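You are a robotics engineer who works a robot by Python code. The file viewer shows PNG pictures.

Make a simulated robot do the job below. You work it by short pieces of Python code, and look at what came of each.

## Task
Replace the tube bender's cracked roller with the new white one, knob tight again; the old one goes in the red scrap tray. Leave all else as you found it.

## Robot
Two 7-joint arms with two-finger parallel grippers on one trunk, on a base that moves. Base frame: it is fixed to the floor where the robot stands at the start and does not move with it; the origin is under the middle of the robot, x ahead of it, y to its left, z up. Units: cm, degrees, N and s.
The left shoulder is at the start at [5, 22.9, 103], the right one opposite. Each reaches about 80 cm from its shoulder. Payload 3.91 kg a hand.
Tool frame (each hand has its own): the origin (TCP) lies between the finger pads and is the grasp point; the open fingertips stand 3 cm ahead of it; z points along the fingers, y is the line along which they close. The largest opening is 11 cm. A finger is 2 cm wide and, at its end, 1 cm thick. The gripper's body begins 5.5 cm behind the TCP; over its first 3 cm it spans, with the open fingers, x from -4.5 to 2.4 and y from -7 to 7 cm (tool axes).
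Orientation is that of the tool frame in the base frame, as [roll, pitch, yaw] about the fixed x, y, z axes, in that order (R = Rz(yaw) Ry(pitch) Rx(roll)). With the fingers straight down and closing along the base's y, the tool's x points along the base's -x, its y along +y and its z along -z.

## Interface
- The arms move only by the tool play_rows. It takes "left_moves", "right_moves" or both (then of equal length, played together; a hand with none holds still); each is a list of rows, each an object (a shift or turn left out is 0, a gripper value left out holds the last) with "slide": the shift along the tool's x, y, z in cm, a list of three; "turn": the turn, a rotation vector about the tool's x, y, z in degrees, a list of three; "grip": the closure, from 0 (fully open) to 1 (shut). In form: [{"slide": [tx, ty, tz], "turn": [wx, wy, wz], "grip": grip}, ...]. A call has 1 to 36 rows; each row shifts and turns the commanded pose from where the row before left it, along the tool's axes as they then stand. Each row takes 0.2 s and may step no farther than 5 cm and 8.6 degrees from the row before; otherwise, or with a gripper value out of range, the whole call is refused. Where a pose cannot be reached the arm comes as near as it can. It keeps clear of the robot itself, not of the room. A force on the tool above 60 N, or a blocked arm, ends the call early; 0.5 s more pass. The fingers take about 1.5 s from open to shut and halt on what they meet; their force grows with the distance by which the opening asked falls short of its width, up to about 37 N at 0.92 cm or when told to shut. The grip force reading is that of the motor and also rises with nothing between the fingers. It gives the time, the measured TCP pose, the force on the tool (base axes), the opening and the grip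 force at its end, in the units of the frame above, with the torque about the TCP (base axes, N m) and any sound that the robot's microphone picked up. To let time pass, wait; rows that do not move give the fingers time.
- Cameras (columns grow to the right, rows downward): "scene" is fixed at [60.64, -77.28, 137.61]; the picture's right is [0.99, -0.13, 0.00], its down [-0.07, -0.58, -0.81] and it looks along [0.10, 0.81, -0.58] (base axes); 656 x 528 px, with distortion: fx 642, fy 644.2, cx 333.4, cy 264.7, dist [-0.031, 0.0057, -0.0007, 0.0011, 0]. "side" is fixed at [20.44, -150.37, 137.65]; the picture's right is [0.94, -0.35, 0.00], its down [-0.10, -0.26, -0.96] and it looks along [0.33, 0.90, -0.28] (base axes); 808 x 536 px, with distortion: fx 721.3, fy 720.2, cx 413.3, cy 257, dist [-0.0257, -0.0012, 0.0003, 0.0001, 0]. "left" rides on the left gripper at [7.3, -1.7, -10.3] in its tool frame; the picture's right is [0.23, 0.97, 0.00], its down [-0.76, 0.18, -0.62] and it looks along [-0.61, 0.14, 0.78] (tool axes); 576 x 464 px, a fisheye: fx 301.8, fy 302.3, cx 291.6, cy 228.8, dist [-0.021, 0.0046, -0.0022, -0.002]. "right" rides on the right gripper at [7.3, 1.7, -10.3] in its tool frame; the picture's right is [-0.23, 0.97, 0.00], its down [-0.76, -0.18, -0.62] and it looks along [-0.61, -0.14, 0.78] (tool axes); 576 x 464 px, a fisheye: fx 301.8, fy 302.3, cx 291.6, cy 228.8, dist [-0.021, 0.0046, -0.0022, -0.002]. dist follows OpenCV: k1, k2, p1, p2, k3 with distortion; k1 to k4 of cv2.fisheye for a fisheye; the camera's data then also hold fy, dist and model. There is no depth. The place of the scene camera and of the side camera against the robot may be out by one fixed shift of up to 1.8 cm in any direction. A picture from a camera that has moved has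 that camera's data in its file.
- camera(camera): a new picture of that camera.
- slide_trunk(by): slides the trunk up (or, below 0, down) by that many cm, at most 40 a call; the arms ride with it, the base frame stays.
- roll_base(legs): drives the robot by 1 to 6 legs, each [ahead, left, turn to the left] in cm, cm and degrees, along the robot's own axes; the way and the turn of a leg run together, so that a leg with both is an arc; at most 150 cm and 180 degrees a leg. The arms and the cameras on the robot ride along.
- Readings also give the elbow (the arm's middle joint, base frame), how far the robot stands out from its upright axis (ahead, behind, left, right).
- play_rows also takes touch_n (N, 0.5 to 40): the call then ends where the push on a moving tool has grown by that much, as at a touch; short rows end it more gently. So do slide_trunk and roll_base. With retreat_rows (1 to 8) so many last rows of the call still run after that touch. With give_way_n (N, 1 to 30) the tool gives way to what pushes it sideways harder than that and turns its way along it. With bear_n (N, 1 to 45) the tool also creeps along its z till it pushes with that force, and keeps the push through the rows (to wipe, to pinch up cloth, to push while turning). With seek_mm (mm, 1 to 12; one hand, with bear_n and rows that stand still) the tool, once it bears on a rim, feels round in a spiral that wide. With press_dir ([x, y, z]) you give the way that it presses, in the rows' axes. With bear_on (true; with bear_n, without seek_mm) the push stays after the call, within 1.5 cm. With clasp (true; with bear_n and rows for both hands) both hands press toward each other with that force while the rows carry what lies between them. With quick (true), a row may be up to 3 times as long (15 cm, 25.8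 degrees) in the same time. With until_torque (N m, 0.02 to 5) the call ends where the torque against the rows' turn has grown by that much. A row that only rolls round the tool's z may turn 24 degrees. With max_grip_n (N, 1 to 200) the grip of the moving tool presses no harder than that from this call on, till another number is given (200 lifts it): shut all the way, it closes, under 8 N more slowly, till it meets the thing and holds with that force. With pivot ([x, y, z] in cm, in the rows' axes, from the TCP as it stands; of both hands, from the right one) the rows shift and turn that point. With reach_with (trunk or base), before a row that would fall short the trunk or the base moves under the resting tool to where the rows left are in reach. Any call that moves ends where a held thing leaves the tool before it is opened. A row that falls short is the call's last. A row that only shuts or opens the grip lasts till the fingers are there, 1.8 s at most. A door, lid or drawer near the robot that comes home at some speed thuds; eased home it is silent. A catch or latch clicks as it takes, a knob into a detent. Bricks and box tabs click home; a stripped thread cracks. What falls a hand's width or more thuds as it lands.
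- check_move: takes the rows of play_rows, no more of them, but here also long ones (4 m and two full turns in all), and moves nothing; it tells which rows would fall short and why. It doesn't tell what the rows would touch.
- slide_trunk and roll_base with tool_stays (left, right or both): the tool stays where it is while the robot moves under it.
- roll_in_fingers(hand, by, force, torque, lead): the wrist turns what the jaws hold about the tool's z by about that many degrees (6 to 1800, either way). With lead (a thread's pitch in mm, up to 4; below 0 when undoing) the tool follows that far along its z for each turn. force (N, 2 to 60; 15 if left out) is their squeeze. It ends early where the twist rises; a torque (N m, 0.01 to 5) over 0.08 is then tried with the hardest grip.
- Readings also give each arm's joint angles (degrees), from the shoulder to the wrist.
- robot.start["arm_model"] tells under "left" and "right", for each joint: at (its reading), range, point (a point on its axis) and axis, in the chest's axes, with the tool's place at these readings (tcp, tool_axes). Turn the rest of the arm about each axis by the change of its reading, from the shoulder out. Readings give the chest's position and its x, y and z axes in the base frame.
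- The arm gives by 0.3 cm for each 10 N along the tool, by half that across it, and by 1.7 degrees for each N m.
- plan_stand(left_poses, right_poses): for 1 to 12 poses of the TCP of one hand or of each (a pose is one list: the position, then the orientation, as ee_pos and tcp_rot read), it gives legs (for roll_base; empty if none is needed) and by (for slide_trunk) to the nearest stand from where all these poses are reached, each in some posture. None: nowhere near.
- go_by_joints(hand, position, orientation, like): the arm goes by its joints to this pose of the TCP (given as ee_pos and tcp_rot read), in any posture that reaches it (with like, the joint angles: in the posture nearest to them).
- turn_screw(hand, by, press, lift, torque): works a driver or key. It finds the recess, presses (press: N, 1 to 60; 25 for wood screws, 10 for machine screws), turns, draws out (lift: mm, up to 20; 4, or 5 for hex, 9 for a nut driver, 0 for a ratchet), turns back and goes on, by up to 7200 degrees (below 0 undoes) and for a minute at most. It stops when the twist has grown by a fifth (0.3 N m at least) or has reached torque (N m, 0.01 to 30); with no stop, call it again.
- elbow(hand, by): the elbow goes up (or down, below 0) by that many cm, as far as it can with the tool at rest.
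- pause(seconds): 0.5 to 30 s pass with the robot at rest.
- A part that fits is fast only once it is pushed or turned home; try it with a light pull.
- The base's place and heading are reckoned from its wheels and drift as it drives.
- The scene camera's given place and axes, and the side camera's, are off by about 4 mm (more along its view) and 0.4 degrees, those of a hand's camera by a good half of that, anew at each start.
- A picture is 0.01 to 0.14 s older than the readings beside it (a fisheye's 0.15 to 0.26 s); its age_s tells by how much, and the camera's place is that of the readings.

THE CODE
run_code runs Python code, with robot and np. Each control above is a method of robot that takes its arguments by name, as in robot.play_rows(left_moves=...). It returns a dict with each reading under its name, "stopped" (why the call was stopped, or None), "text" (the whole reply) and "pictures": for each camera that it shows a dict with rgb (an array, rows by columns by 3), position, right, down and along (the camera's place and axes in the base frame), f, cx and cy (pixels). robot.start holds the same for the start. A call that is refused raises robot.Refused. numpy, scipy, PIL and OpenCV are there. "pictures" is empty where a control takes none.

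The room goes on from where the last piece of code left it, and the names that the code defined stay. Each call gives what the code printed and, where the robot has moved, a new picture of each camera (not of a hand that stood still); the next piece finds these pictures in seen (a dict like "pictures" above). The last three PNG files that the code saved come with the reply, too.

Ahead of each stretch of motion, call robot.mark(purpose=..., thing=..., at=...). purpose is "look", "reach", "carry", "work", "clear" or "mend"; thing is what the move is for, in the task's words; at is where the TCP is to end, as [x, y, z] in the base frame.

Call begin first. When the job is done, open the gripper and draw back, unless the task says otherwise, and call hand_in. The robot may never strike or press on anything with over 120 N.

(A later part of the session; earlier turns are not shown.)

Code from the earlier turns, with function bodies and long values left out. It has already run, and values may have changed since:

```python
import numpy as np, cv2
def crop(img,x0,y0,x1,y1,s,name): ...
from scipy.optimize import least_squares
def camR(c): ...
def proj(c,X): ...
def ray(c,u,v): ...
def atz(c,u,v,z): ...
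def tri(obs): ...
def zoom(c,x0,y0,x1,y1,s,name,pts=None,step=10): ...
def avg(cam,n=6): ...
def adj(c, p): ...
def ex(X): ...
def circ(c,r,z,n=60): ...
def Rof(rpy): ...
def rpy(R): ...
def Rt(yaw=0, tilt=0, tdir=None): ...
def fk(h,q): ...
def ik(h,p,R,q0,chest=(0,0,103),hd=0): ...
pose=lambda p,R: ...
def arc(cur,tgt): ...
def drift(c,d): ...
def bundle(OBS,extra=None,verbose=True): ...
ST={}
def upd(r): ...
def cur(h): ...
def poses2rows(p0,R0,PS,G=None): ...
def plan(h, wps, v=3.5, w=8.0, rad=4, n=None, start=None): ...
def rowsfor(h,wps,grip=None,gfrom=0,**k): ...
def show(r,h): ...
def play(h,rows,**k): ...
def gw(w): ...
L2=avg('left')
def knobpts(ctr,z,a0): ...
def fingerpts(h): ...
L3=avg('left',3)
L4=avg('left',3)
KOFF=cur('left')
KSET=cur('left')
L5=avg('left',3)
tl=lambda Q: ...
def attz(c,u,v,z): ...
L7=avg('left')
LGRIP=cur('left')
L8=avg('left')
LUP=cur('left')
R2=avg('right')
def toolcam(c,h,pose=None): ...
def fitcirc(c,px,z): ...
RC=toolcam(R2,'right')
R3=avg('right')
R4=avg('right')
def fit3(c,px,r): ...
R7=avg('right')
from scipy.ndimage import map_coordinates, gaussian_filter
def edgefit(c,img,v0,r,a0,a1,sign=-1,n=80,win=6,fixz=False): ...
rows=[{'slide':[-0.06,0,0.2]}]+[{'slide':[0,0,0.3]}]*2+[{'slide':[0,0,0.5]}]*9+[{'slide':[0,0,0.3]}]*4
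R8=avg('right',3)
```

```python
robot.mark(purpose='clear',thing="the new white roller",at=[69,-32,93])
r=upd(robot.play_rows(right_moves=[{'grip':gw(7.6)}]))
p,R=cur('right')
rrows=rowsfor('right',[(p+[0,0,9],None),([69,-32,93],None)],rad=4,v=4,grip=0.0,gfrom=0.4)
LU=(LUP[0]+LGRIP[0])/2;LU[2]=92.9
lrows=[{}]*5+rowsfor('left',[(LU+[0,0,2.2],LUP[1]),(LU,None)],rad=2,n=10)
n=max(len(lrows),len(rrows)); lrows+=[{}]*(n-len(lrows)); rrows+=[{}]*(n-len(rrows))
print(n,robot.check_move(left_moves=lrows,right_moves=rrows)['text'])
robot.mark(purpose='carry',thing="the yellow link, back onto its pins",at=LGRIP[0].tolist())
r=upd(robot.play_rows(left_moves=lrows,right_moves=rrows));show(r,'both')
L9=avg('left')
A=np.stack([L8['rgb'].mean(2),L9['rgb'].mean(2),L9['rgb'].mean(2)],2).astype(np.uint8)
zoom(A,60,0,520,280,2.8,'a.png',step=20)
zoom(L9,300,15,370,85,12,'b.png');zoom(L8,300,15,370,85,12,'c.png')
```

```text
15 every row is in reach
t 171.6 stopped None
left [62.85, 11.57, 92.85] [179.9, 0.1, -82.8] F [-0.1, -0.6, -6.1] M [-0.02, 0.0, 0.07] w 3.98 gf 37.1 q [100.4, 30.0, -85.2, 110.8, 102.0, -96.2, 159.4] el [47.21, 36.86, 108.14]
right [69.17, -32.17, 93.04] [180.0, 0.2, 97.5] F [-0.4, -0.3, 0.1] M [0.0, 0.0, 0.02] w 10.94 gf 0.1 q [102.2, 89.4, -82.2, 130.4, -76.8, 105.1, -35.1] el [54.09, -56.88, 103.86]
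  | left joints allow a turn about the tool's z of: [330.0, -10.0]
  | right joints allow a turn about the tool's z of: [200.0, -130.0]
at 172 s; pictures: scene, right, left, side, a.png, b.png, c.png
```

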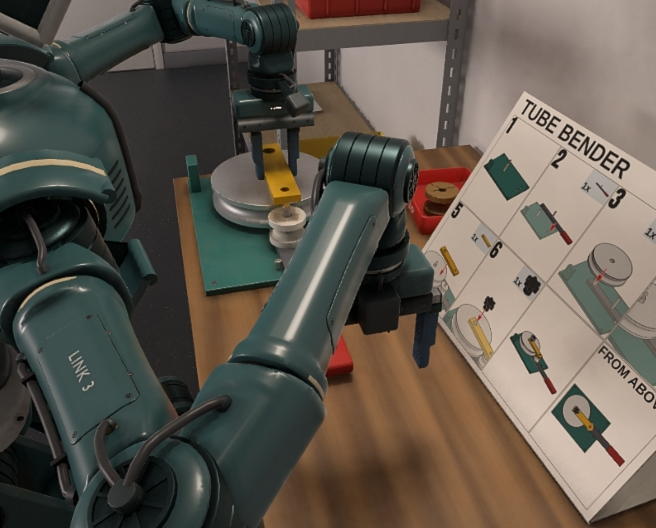

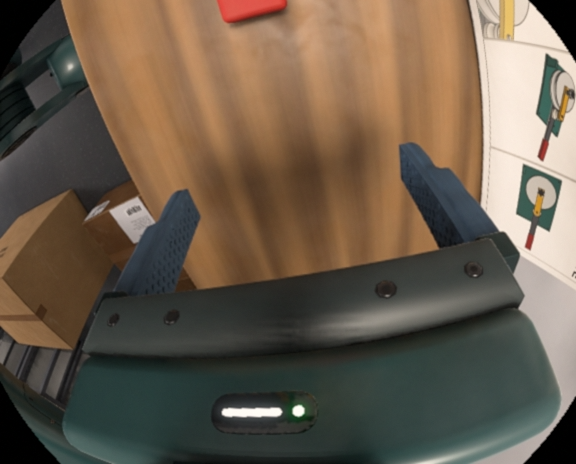

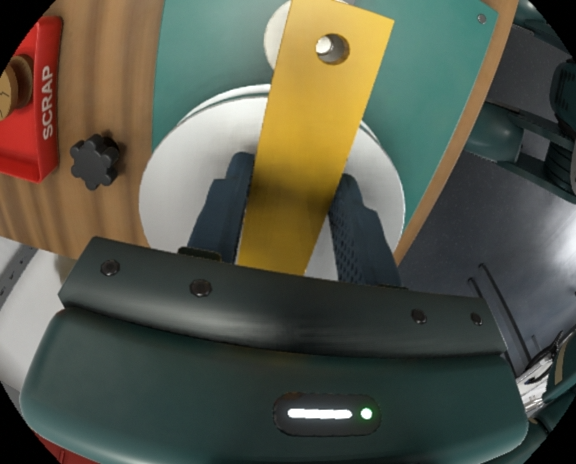

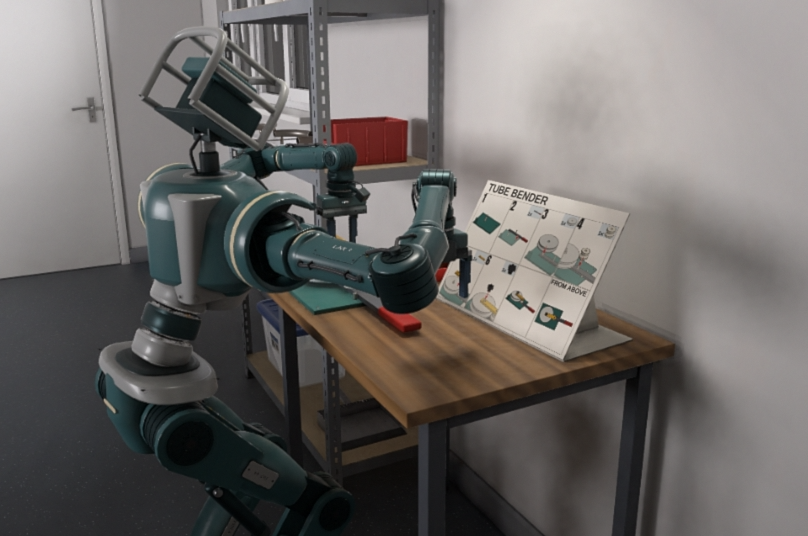

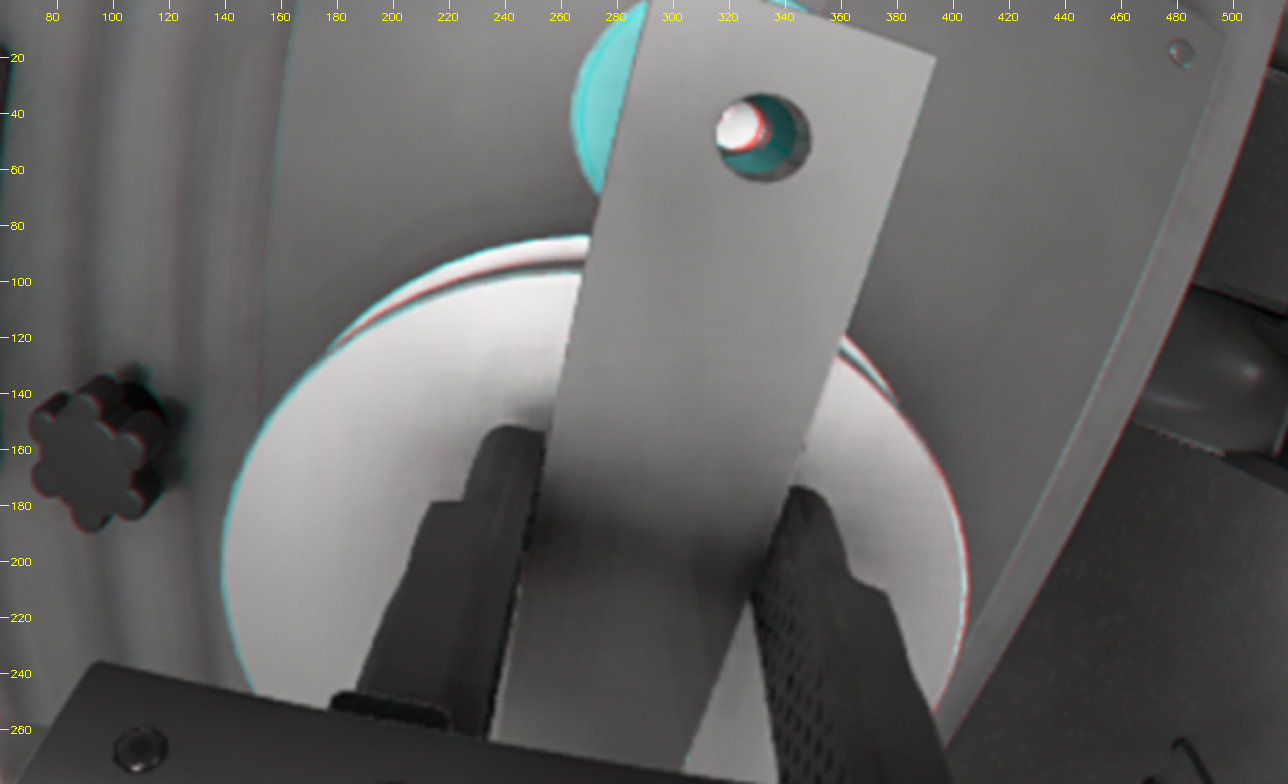

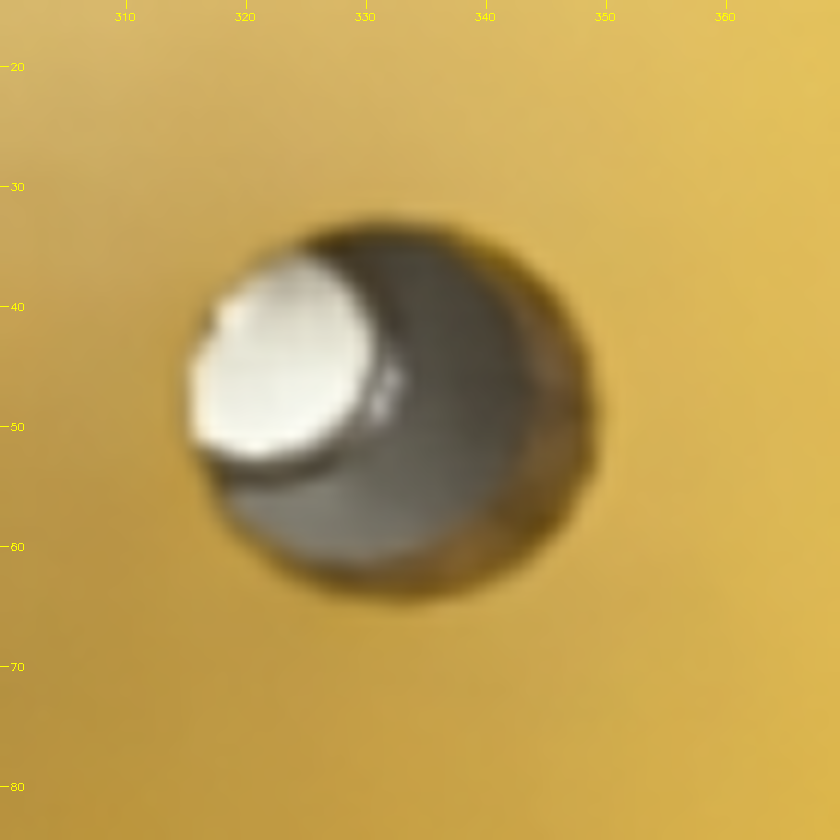

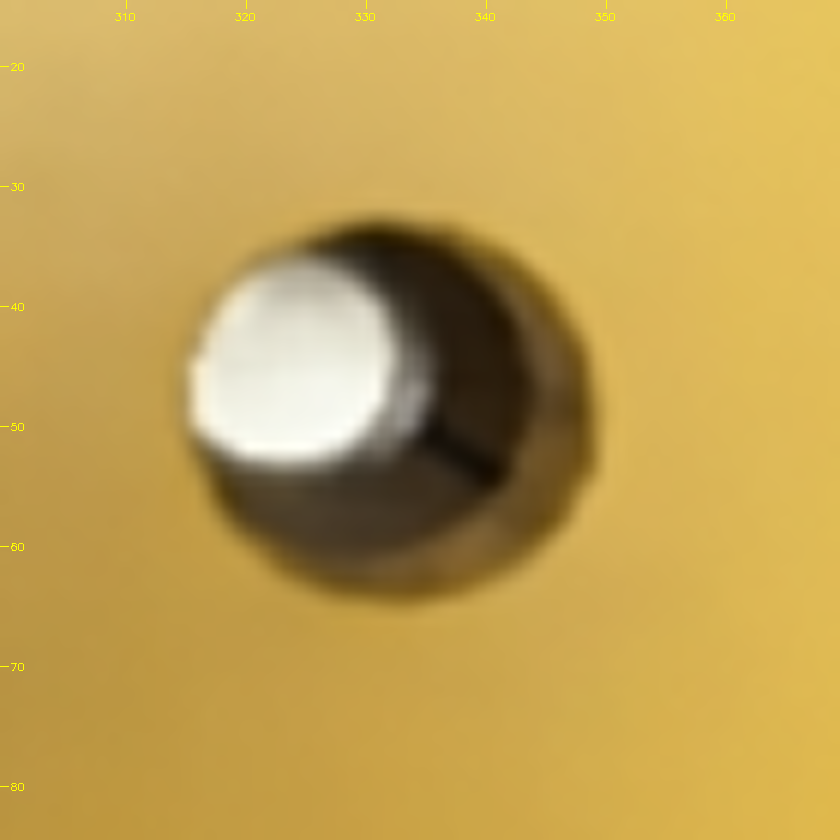

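```python
LC=toolcam(L7,'left',LGRIP)
def edgefit2(c,img,v0,r,angs,sign=-1,win=5):
    g=gaussian_filter(img.astype(float).mean(2),0.7); v=np.array(v0,float)
    for it in range(4):
        px=[]
        for a in np.radians(angs):
            e=np.array([np.cos(a),np.sin(a),0]); q=proj(c,[v+r*e,v+(r+.1)*e]); nn=(q[1]-q[0]);nn/=np.linalg.norm(nn)
            t=np.arange(-win,win+.01,.25); S_=q[0]+t[:,None]*nn
            if S_[:,1].min()<1: continue
            I=map_coordinates(g,[S_[:,1],S_[:,0]],order=3); d=sign*np.gradient(I); k=d.argmax()
            if 0<k<len(t)-1 and d[k]>1.5: px.append(S_[k])
        f=lambda w:np.hypot(*(np.array([atz(c,a,b,w[2]) for a,b in px])[:,:2]-w[:2]).T)-r
        s=least_squares(f,v,loss='cauchy',f_scale=0.03); v=s.x
    return v.round(3),len(px),float(np.median(np.abs(s.fun)).round(3))
angs=np.r_[np.arange(22,88,1.5),-np.arange(22,88,1.5)]
res={}
for nme,im,z in (('L7',L7,3.2),('L8',L8,6.7),('L9',L9,6.6)):
    res[nme]=edgefit2(LC,im['rgb'],[-6.6,0,z],9.85,angs); print(nme,res[nme])
print(atz(LC,332.8,49,res['L7'][0][2]-1.65),atz(LC,323.2,44.7,res['L8'][0][2]-1.65),atz(LC,321.4,44.2,res['L9'][0][2]-1.65))
```

```text
L7 (array([-6.408, -0.059,  3.139]), 87, 0.015)
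L8 (array([-6.479, -0.065,  6.379]), 87, 0.019)
L9 (array([-6.47 , -0.164,  6.337]), 86, 0.018)
[ 6.84376303 -0.09554542  1.489     ] [ 6.80285084 -0.10556567  4.729     ] [ 6.80561758 -0.19865222  4.687     ]
at 172 s; pictures: none, as the robot has not moved
```

```python
rows=[{'slide':[-0.03,-0.1,0.3]}]+[{'slide':[0,0,0.35]}]*11
r=play('left',rows,touch_n=10)
L10=avg('left')
print(edgefit2(LC,L10['rgb'],[-6.45,-0.06,6.34-(92.85-ST['left_ee_pos'][2])],9.85,angs))
zoom(L10,190,0,420,290,4,'a.png')
```

```text
t 174.6 stopped stopped in row 12 (left hand): the force on the tool changed by as much as was asked; the commanded pose now lies on the row's line, as far along as the tool got
left [63.07, 11.55, 89.65] [179.9, 0.0, -82.8] F [-0.3, -0.1, -5.6] M [-0.04, 0.03, 0.0] w 3.98 gf 37.3 q [98.1, 30.3, -88.2, 111.8, 98.6, -92.9, 159.4] el [47.13, 37.28, 107.22]
  | left joints allow a turn about the tool's z of: [330.0, -10.0]
  | stopped in row 12 (left hand): the force on the tool changed by as much as was asked; the commanded pose now lies on the row's line, as far along as the tool got
(array([-6.368,  0.013,  3.146]), 87, 0.014)
at 175 s; pictures: scene, left, side, a.png
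```

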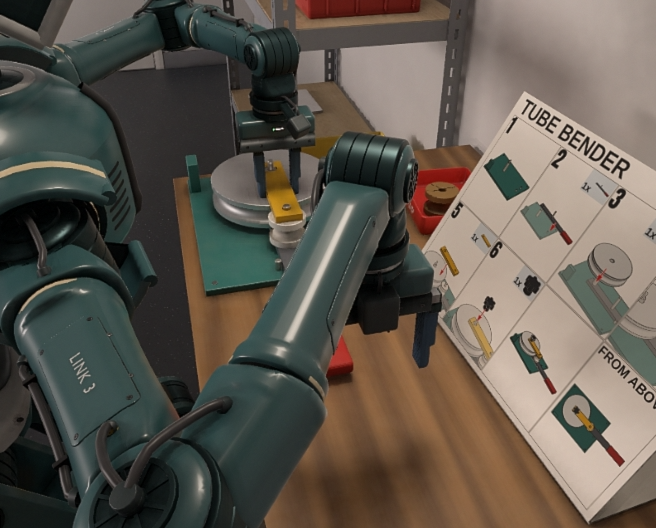

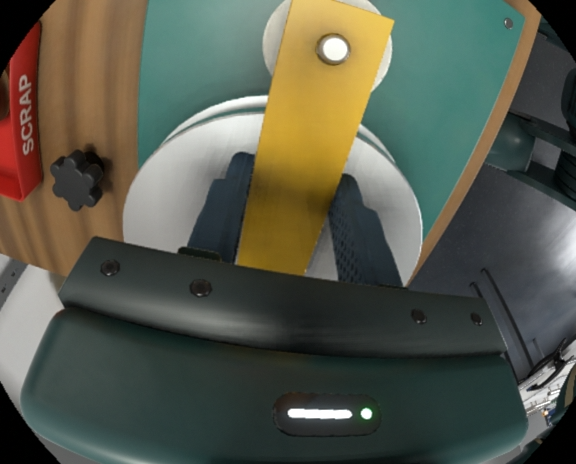

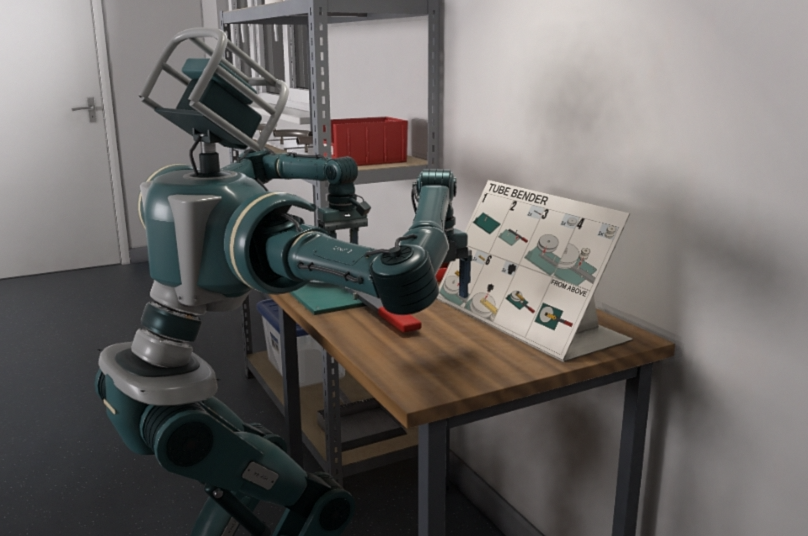

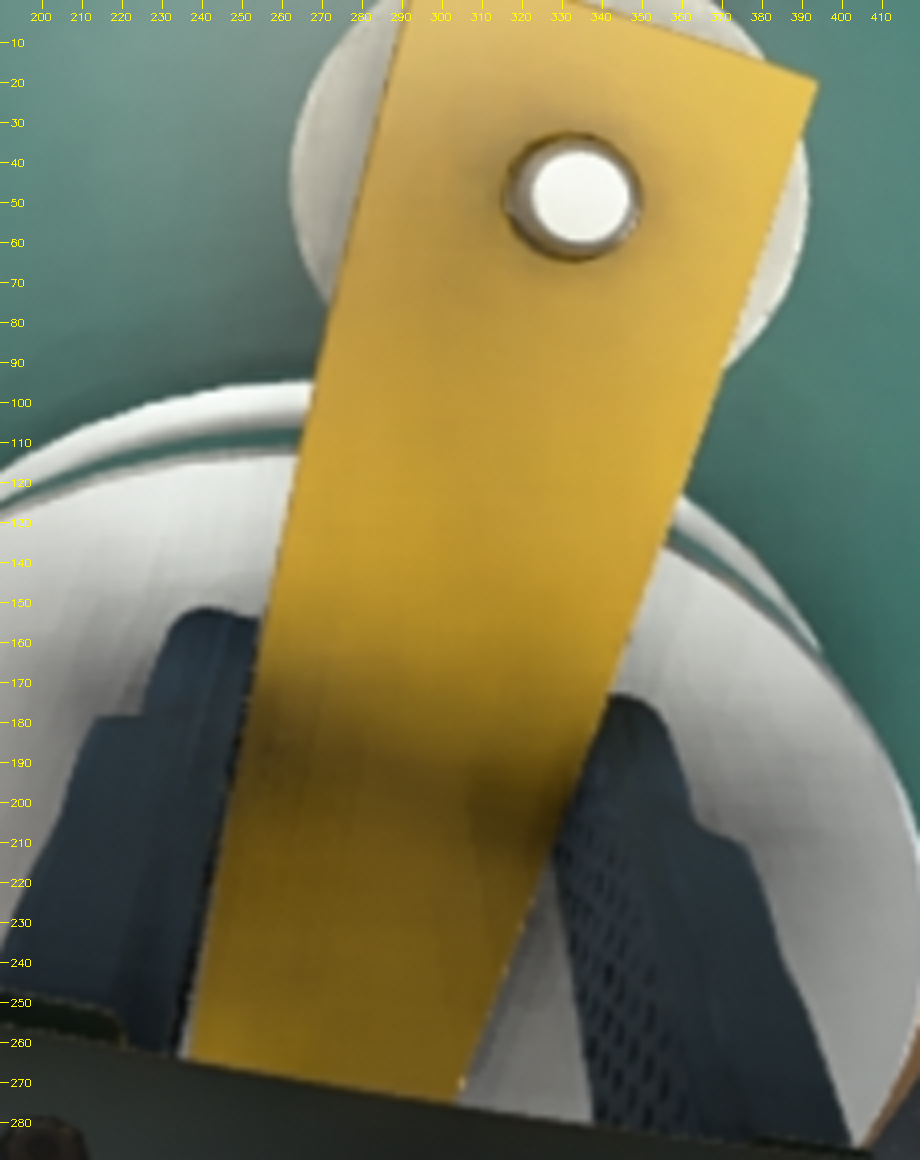

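```python
robot.mark(purpose='clear',thing="the yellow link",at=[63,11.6,94.5])
r=upd(robot.play_rows(left_moves=[{'grip':gw(6.8)}]))
p,R=cur('left')
KP=np.array([78.42,19.14,83.65])
rows=rowsfor('left',[(p+[0,0,5.2],None),(KP+[0,0,11],KSET[1]),(KP,None)],rad=4)
print(len(rows),robot.check_move(left_moves=rows)['text'])
robot.mark(purpose='reach',thing="the knob",at=KP.tolist())
r=play('left',rows)
L11=avg('left')
def gam(c): return (255*(c['rgb']/255.)**0.5).astype(np.uint8)
zoom(gam(L11),210,120,390,280,6,'a.png');zoom(gam(L5),210,120,390,280,6,'b.png');zoom(gam(L4),210,120,390,280,6,'c.png')
```

```text
12 every row is in reach
t 178.1 stopped None
left [78.22, 19.15, 83.51] [-179.8, 0.0, -88.9] F [-0.3, 0.6, 0.4] M [0.03, -0.03, 0.0] w 6.78 gf 0.0 q [91.1, 19.3, -92.1, 69.8, 91.5, -88.5, 121.9] el [51.42, 32.86, 103.1]
  | left joints allow a turn about the tool's z of: [290.0, -50.0]
at 178 s; pictures: scene, left, side, a.png, b.png, c.png
```

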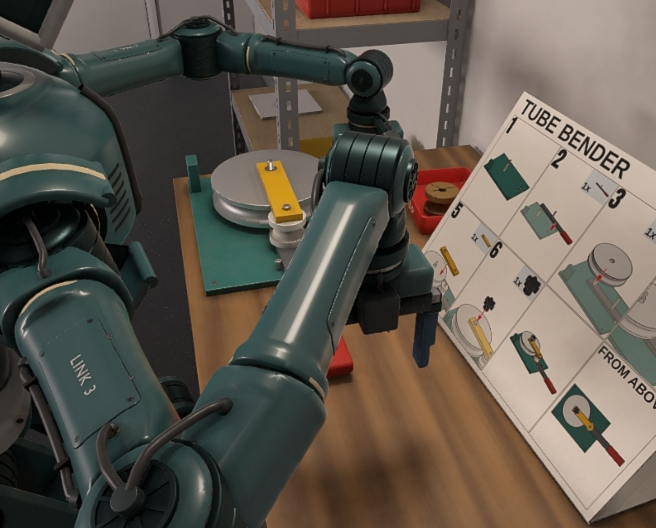

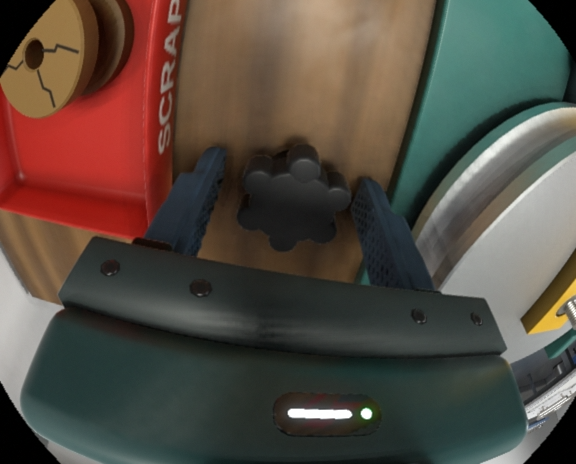

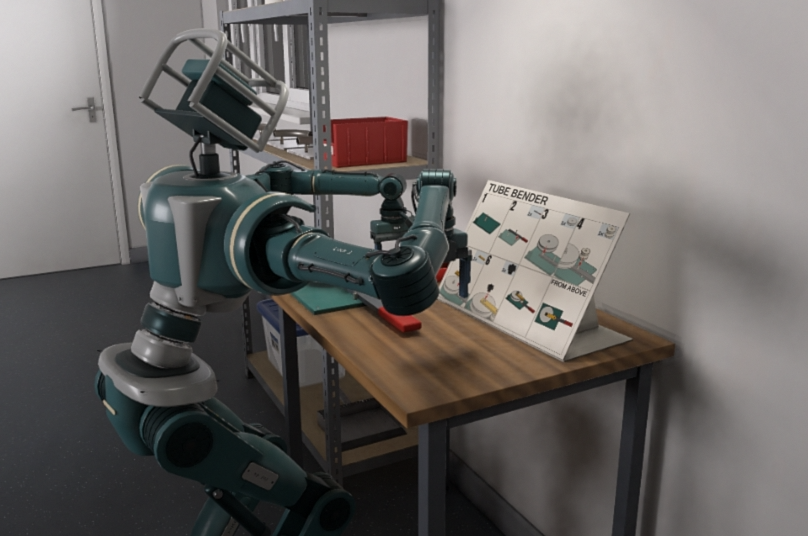

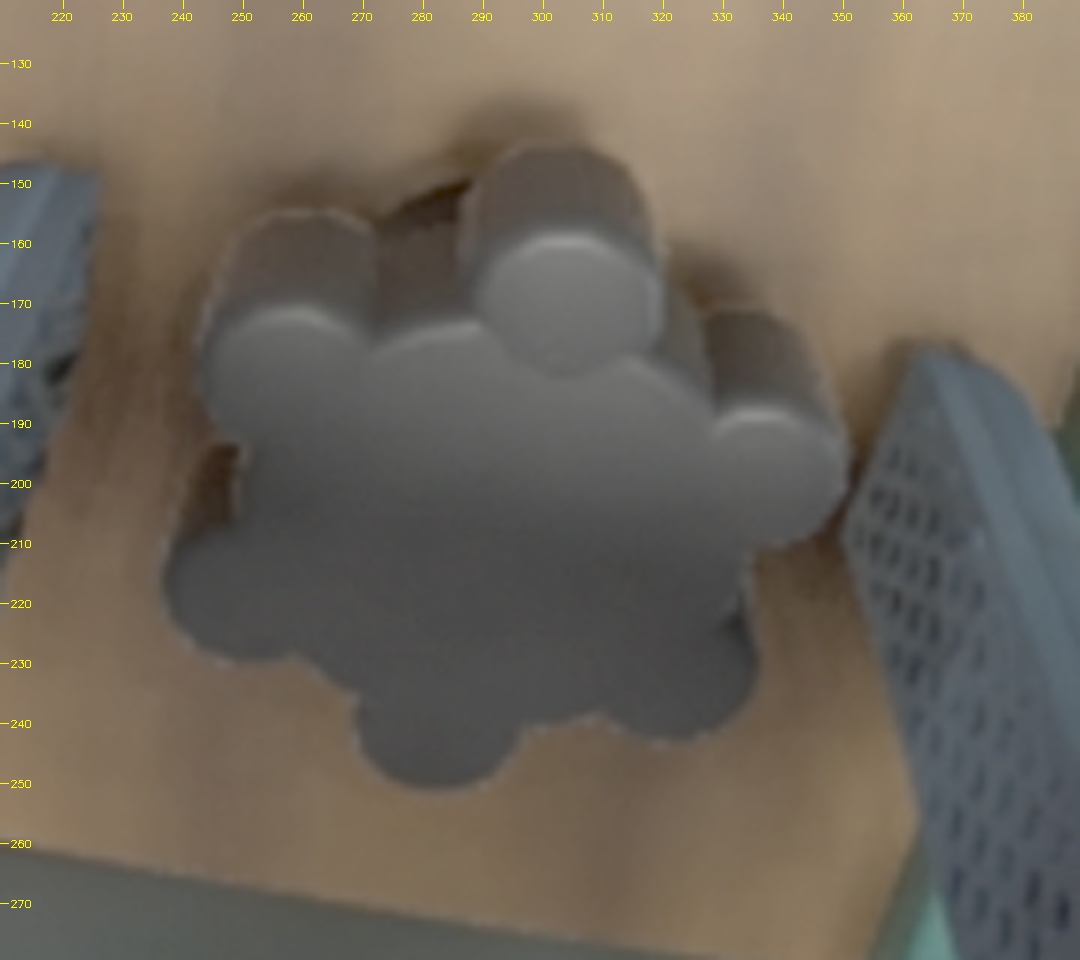

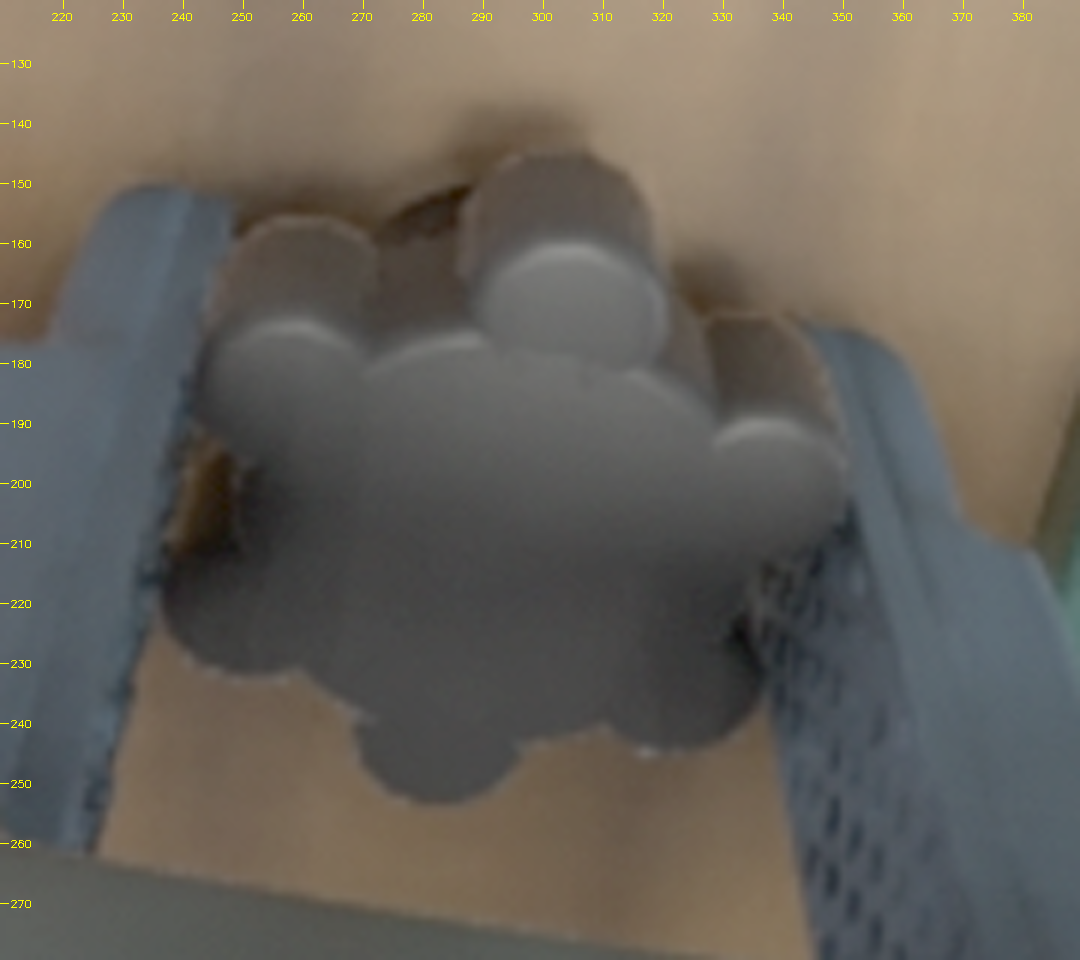

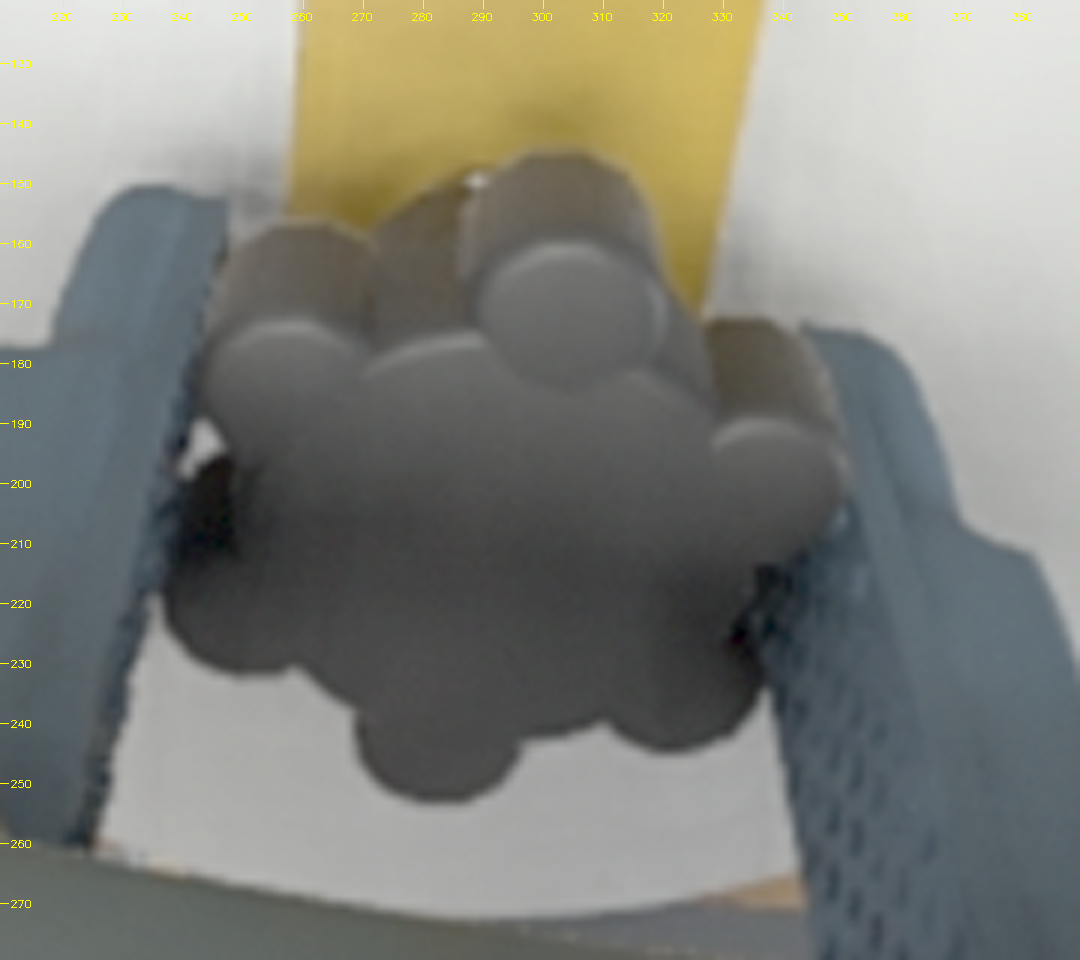

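```python
r=upd(robot.play_rows(left_moves=[{'slide':[0.02,0,0.1],'grip':gw(5.6)},{'grip':1.0}]))
p,R=cur('left')
KU=np.array([62.2,18.05,93.4])
rows=rowsfor('left',[(p+[0,0,12],None),(KU+[0,0,2.2],KOFF[1]),(KU,None)],rad=4)
print(len(rows),robot.check_move(left_moves=rows)['text'])
robot.mark(purpose='carry',thing="the knob, onto its stud",at=[62.2,18.05,92.1])
r=play('left',rows)
L12=avg('left')
an2=np.r_[np.arange(20,150,2),-np.arange(20,150,2)]
for nme,im,z in (('L2',L2,4.7),('L3',L3,5.1),('L4',L4,6.1),('L12',L12,6.9)):
    print(nme,edgefit2(LC,im['rgb'],[0.1,0,z],9.85,an2 if nme in('L4','L12') else np.r_[np.arange(20,60,2),np.arange(-50,20,2),np.arange(80,130,2),-np.arange(70,80,2)],win=8))
zoom(gam(L12),210,120,390,280,6,'a.png')
sc2=avg('scene',3);zoom(sc2,230,110,330,190,10,'b.png')
```

```text
11 every row is in reach
t 181.9 stopped None
left [62.21, 18.03, 93.29] [179.9, -0.3, -89.4] F [-0.3, 0.0, -0.7] M [0.03, 0.02, 0.01] w 4.59 gf 37.5 q [99.5, 40.5, -83.7, 112.1, 101.7, -98.5, 143.9] el [42.76, 40.65, 107.09]
  | left joints allow a turn about the tool's z of: [310.0, -30.0]
L2 (array([-0.112,  0.146,  5.137]), 49, 0.013)
L3 (array([0.159, 0.016, 5.203]), 47, 0.009)
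L4 (array([0.032, 0.071, 6.044]), 103, 0.017)
L12 (array([-0.129,  0.04 ,  6.945]), 105, 0.003)
at 182 s; pictures: scene, left, side, a.png, b.png
```

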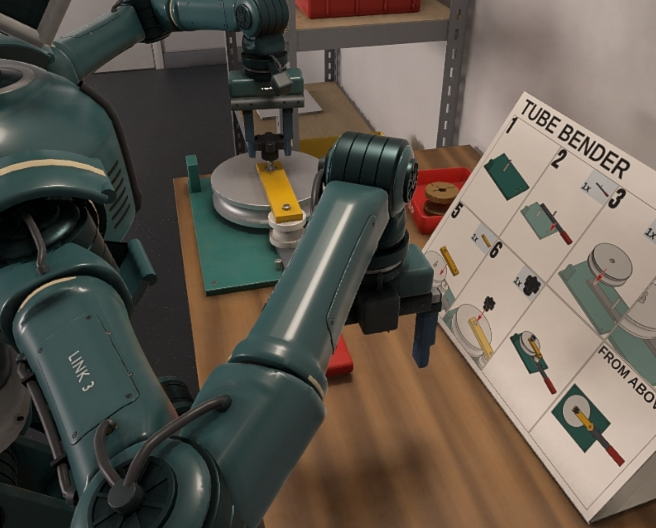

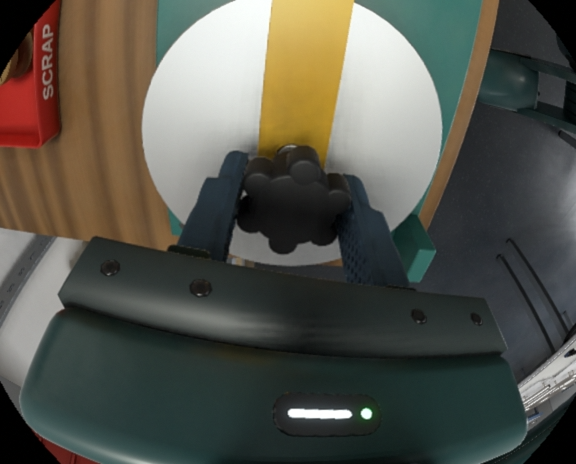

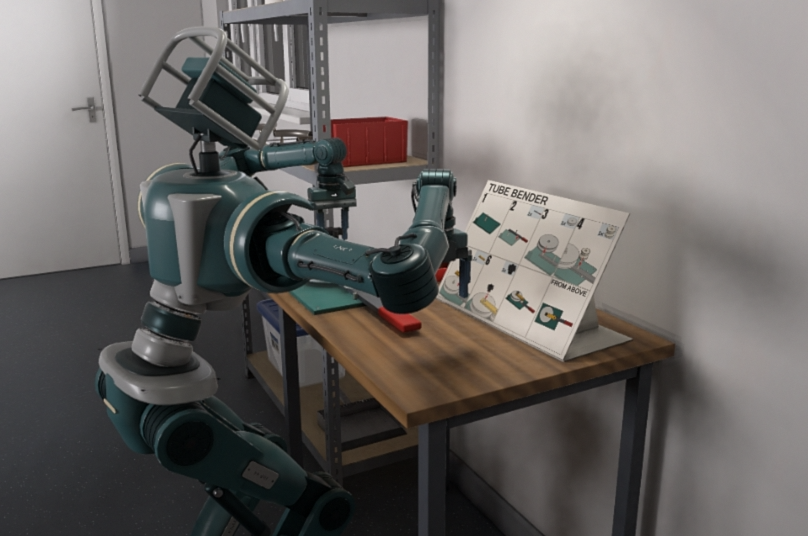

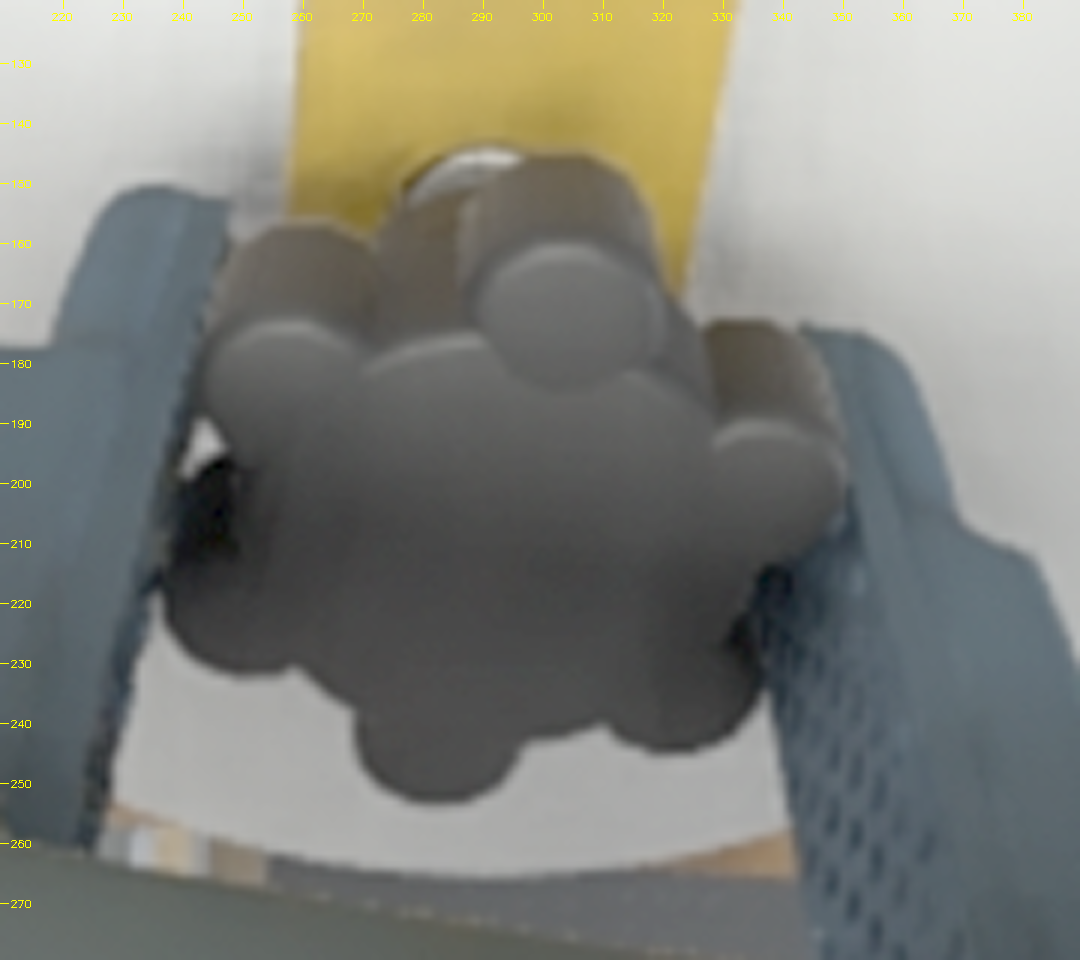

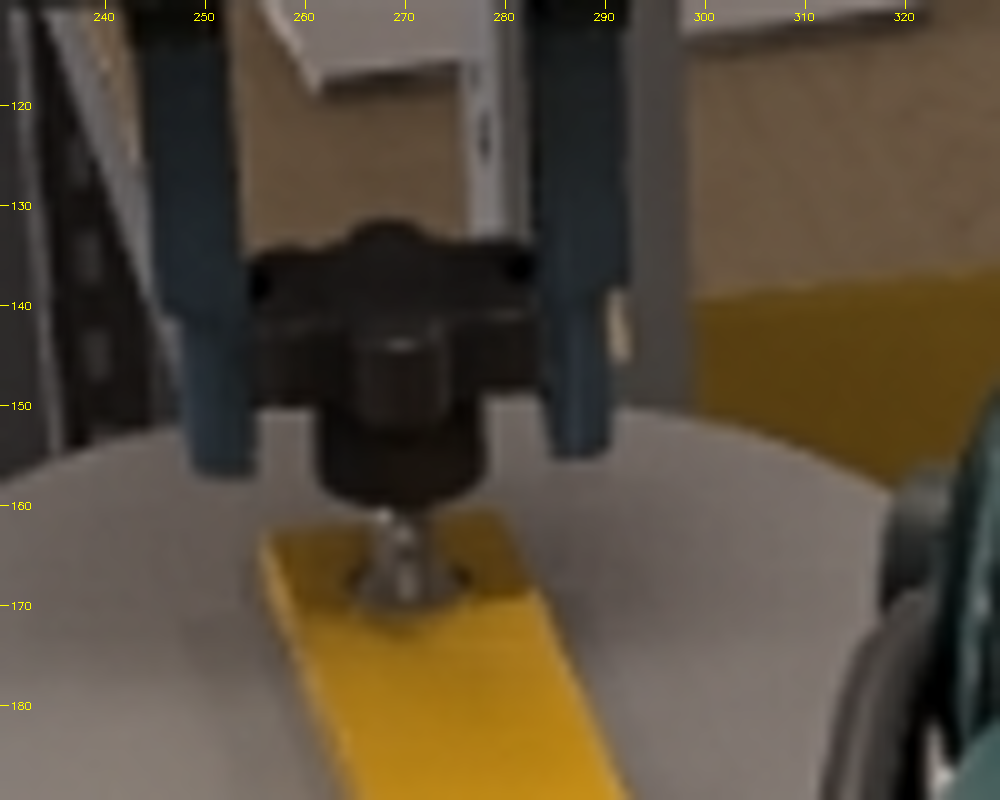

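```python
rows=[{'slide':[-0.13,-0.02,0.3]}]+[{'slide':[0,0,0.25]}]*8
r=play('left',rows,touch_n=5)
L13=avg('left')
print(edgefit2(LC,L13['rgb'],[0,0.05,6.945-(93.29-ST['left_ee_pos'][2])],9.85,an2,win=8))
sc2=avg('scene',3);zoom(sc2,230,110,330,190,10,'b.png')
print(robot.check_move(left_moves=[{'turn':[0,0,20]}]*15)['text'])
```

```text
t 183.9 stopped stopped in row 8 (left hand): the force on the tool changed by as much as was asked; the commanded pose now lies on the row's line, as far along as the tool got
left [62.2, 18.2, 91.88] [179.9, -0.2, -89.4] F [-0.5, -1.7, 0.1] M [0.04, -0.02, 0.01] w 4.59 gf 36.4 q [97.8, 41.0, -84.5, 113.0, 99.8, -97.3, 143.8] el [42.76, 40.84, 106.77]
  | left joints allow a turn about the tool's z of: [310.0, -30.0]
  | stopped in row 8 (left hand): the force on the tool changed by as much as was asked; the commanded pose now lies on the row's line, as far along as the tool got
(array([0.031, 0.009, 5.466]), 107, 0.014)
every row is in reach
at 184 s; pictures: scene, left, side, b.png
```

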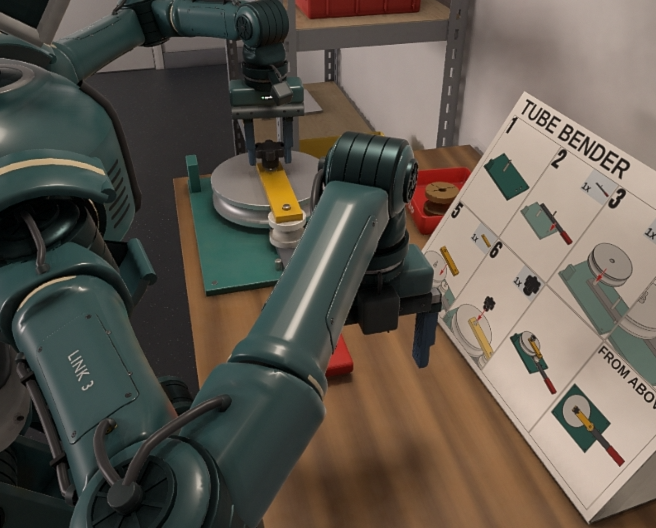

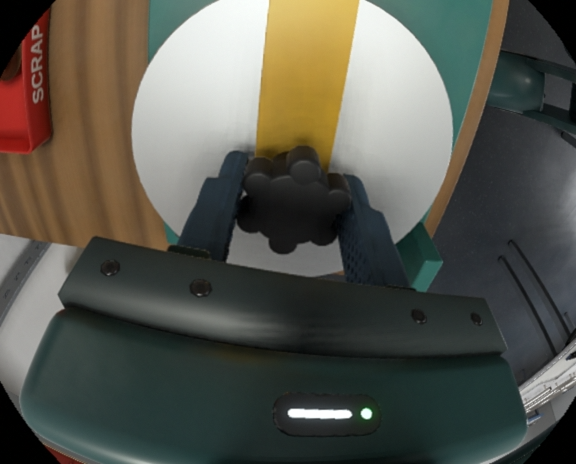

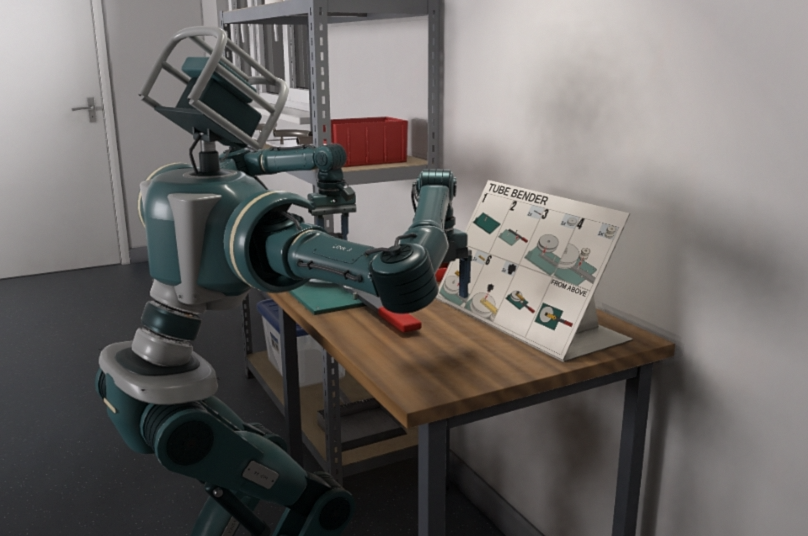

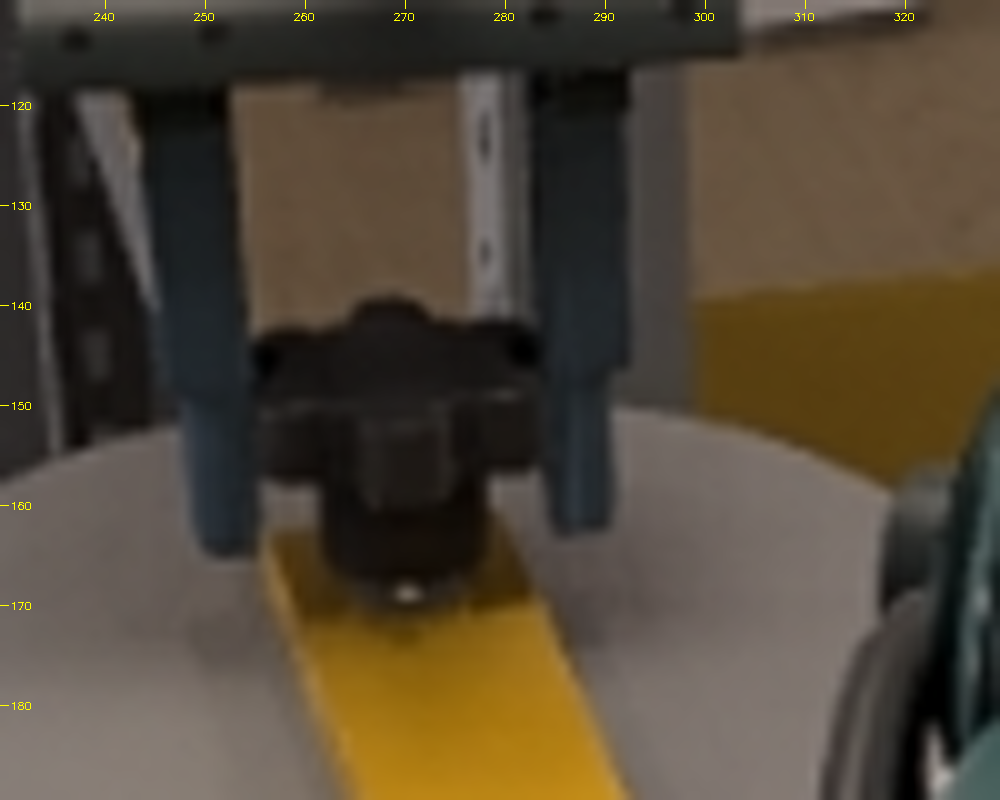

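```python
robot.mark(purpose='work',thing="the knob: screw it on and tighten it",at=[62.2,18.15,91.3])
rows=[{'slide':[0.02,0,0],'turn':[0,0,10]}]+[{'turn':[0,0,20]}]*14+[{'turn':[0,0,10]}]
r=play('left',rows,bear_n=4,until_torque=0.3)
L14=avg('left',3)
sc2=avg('scene',3);zoom(sc2,230,110,330,190,10,'b.png')
an3=np.r_[np.arange(-150,150,2)]
print(edgefit2(LC,L14['rgb'],[0,0.05,5.3],9.85,an3,win=8))
```

```text
t 187.6 stopped None
left [62.13, 18.07, 91.81] [-179.9, -0.1, -29.2] F [-3.0, 0.8, 1.8] M [-0.01, 0.03, 0.05] w 4.59 gf 36.6 q [84.4, 38.5, -68.8, 113.0, 92.9, -108.0, -154.7] el [43.9, 40.37, 101.4]
  | left joints allow a turn about the tool's z of: [10.0, -330.0]
(array([ 0.044, -0.011,  5.356]), 100, 0.013)
at 188 s; pictures: scene, left, side, b.png
```

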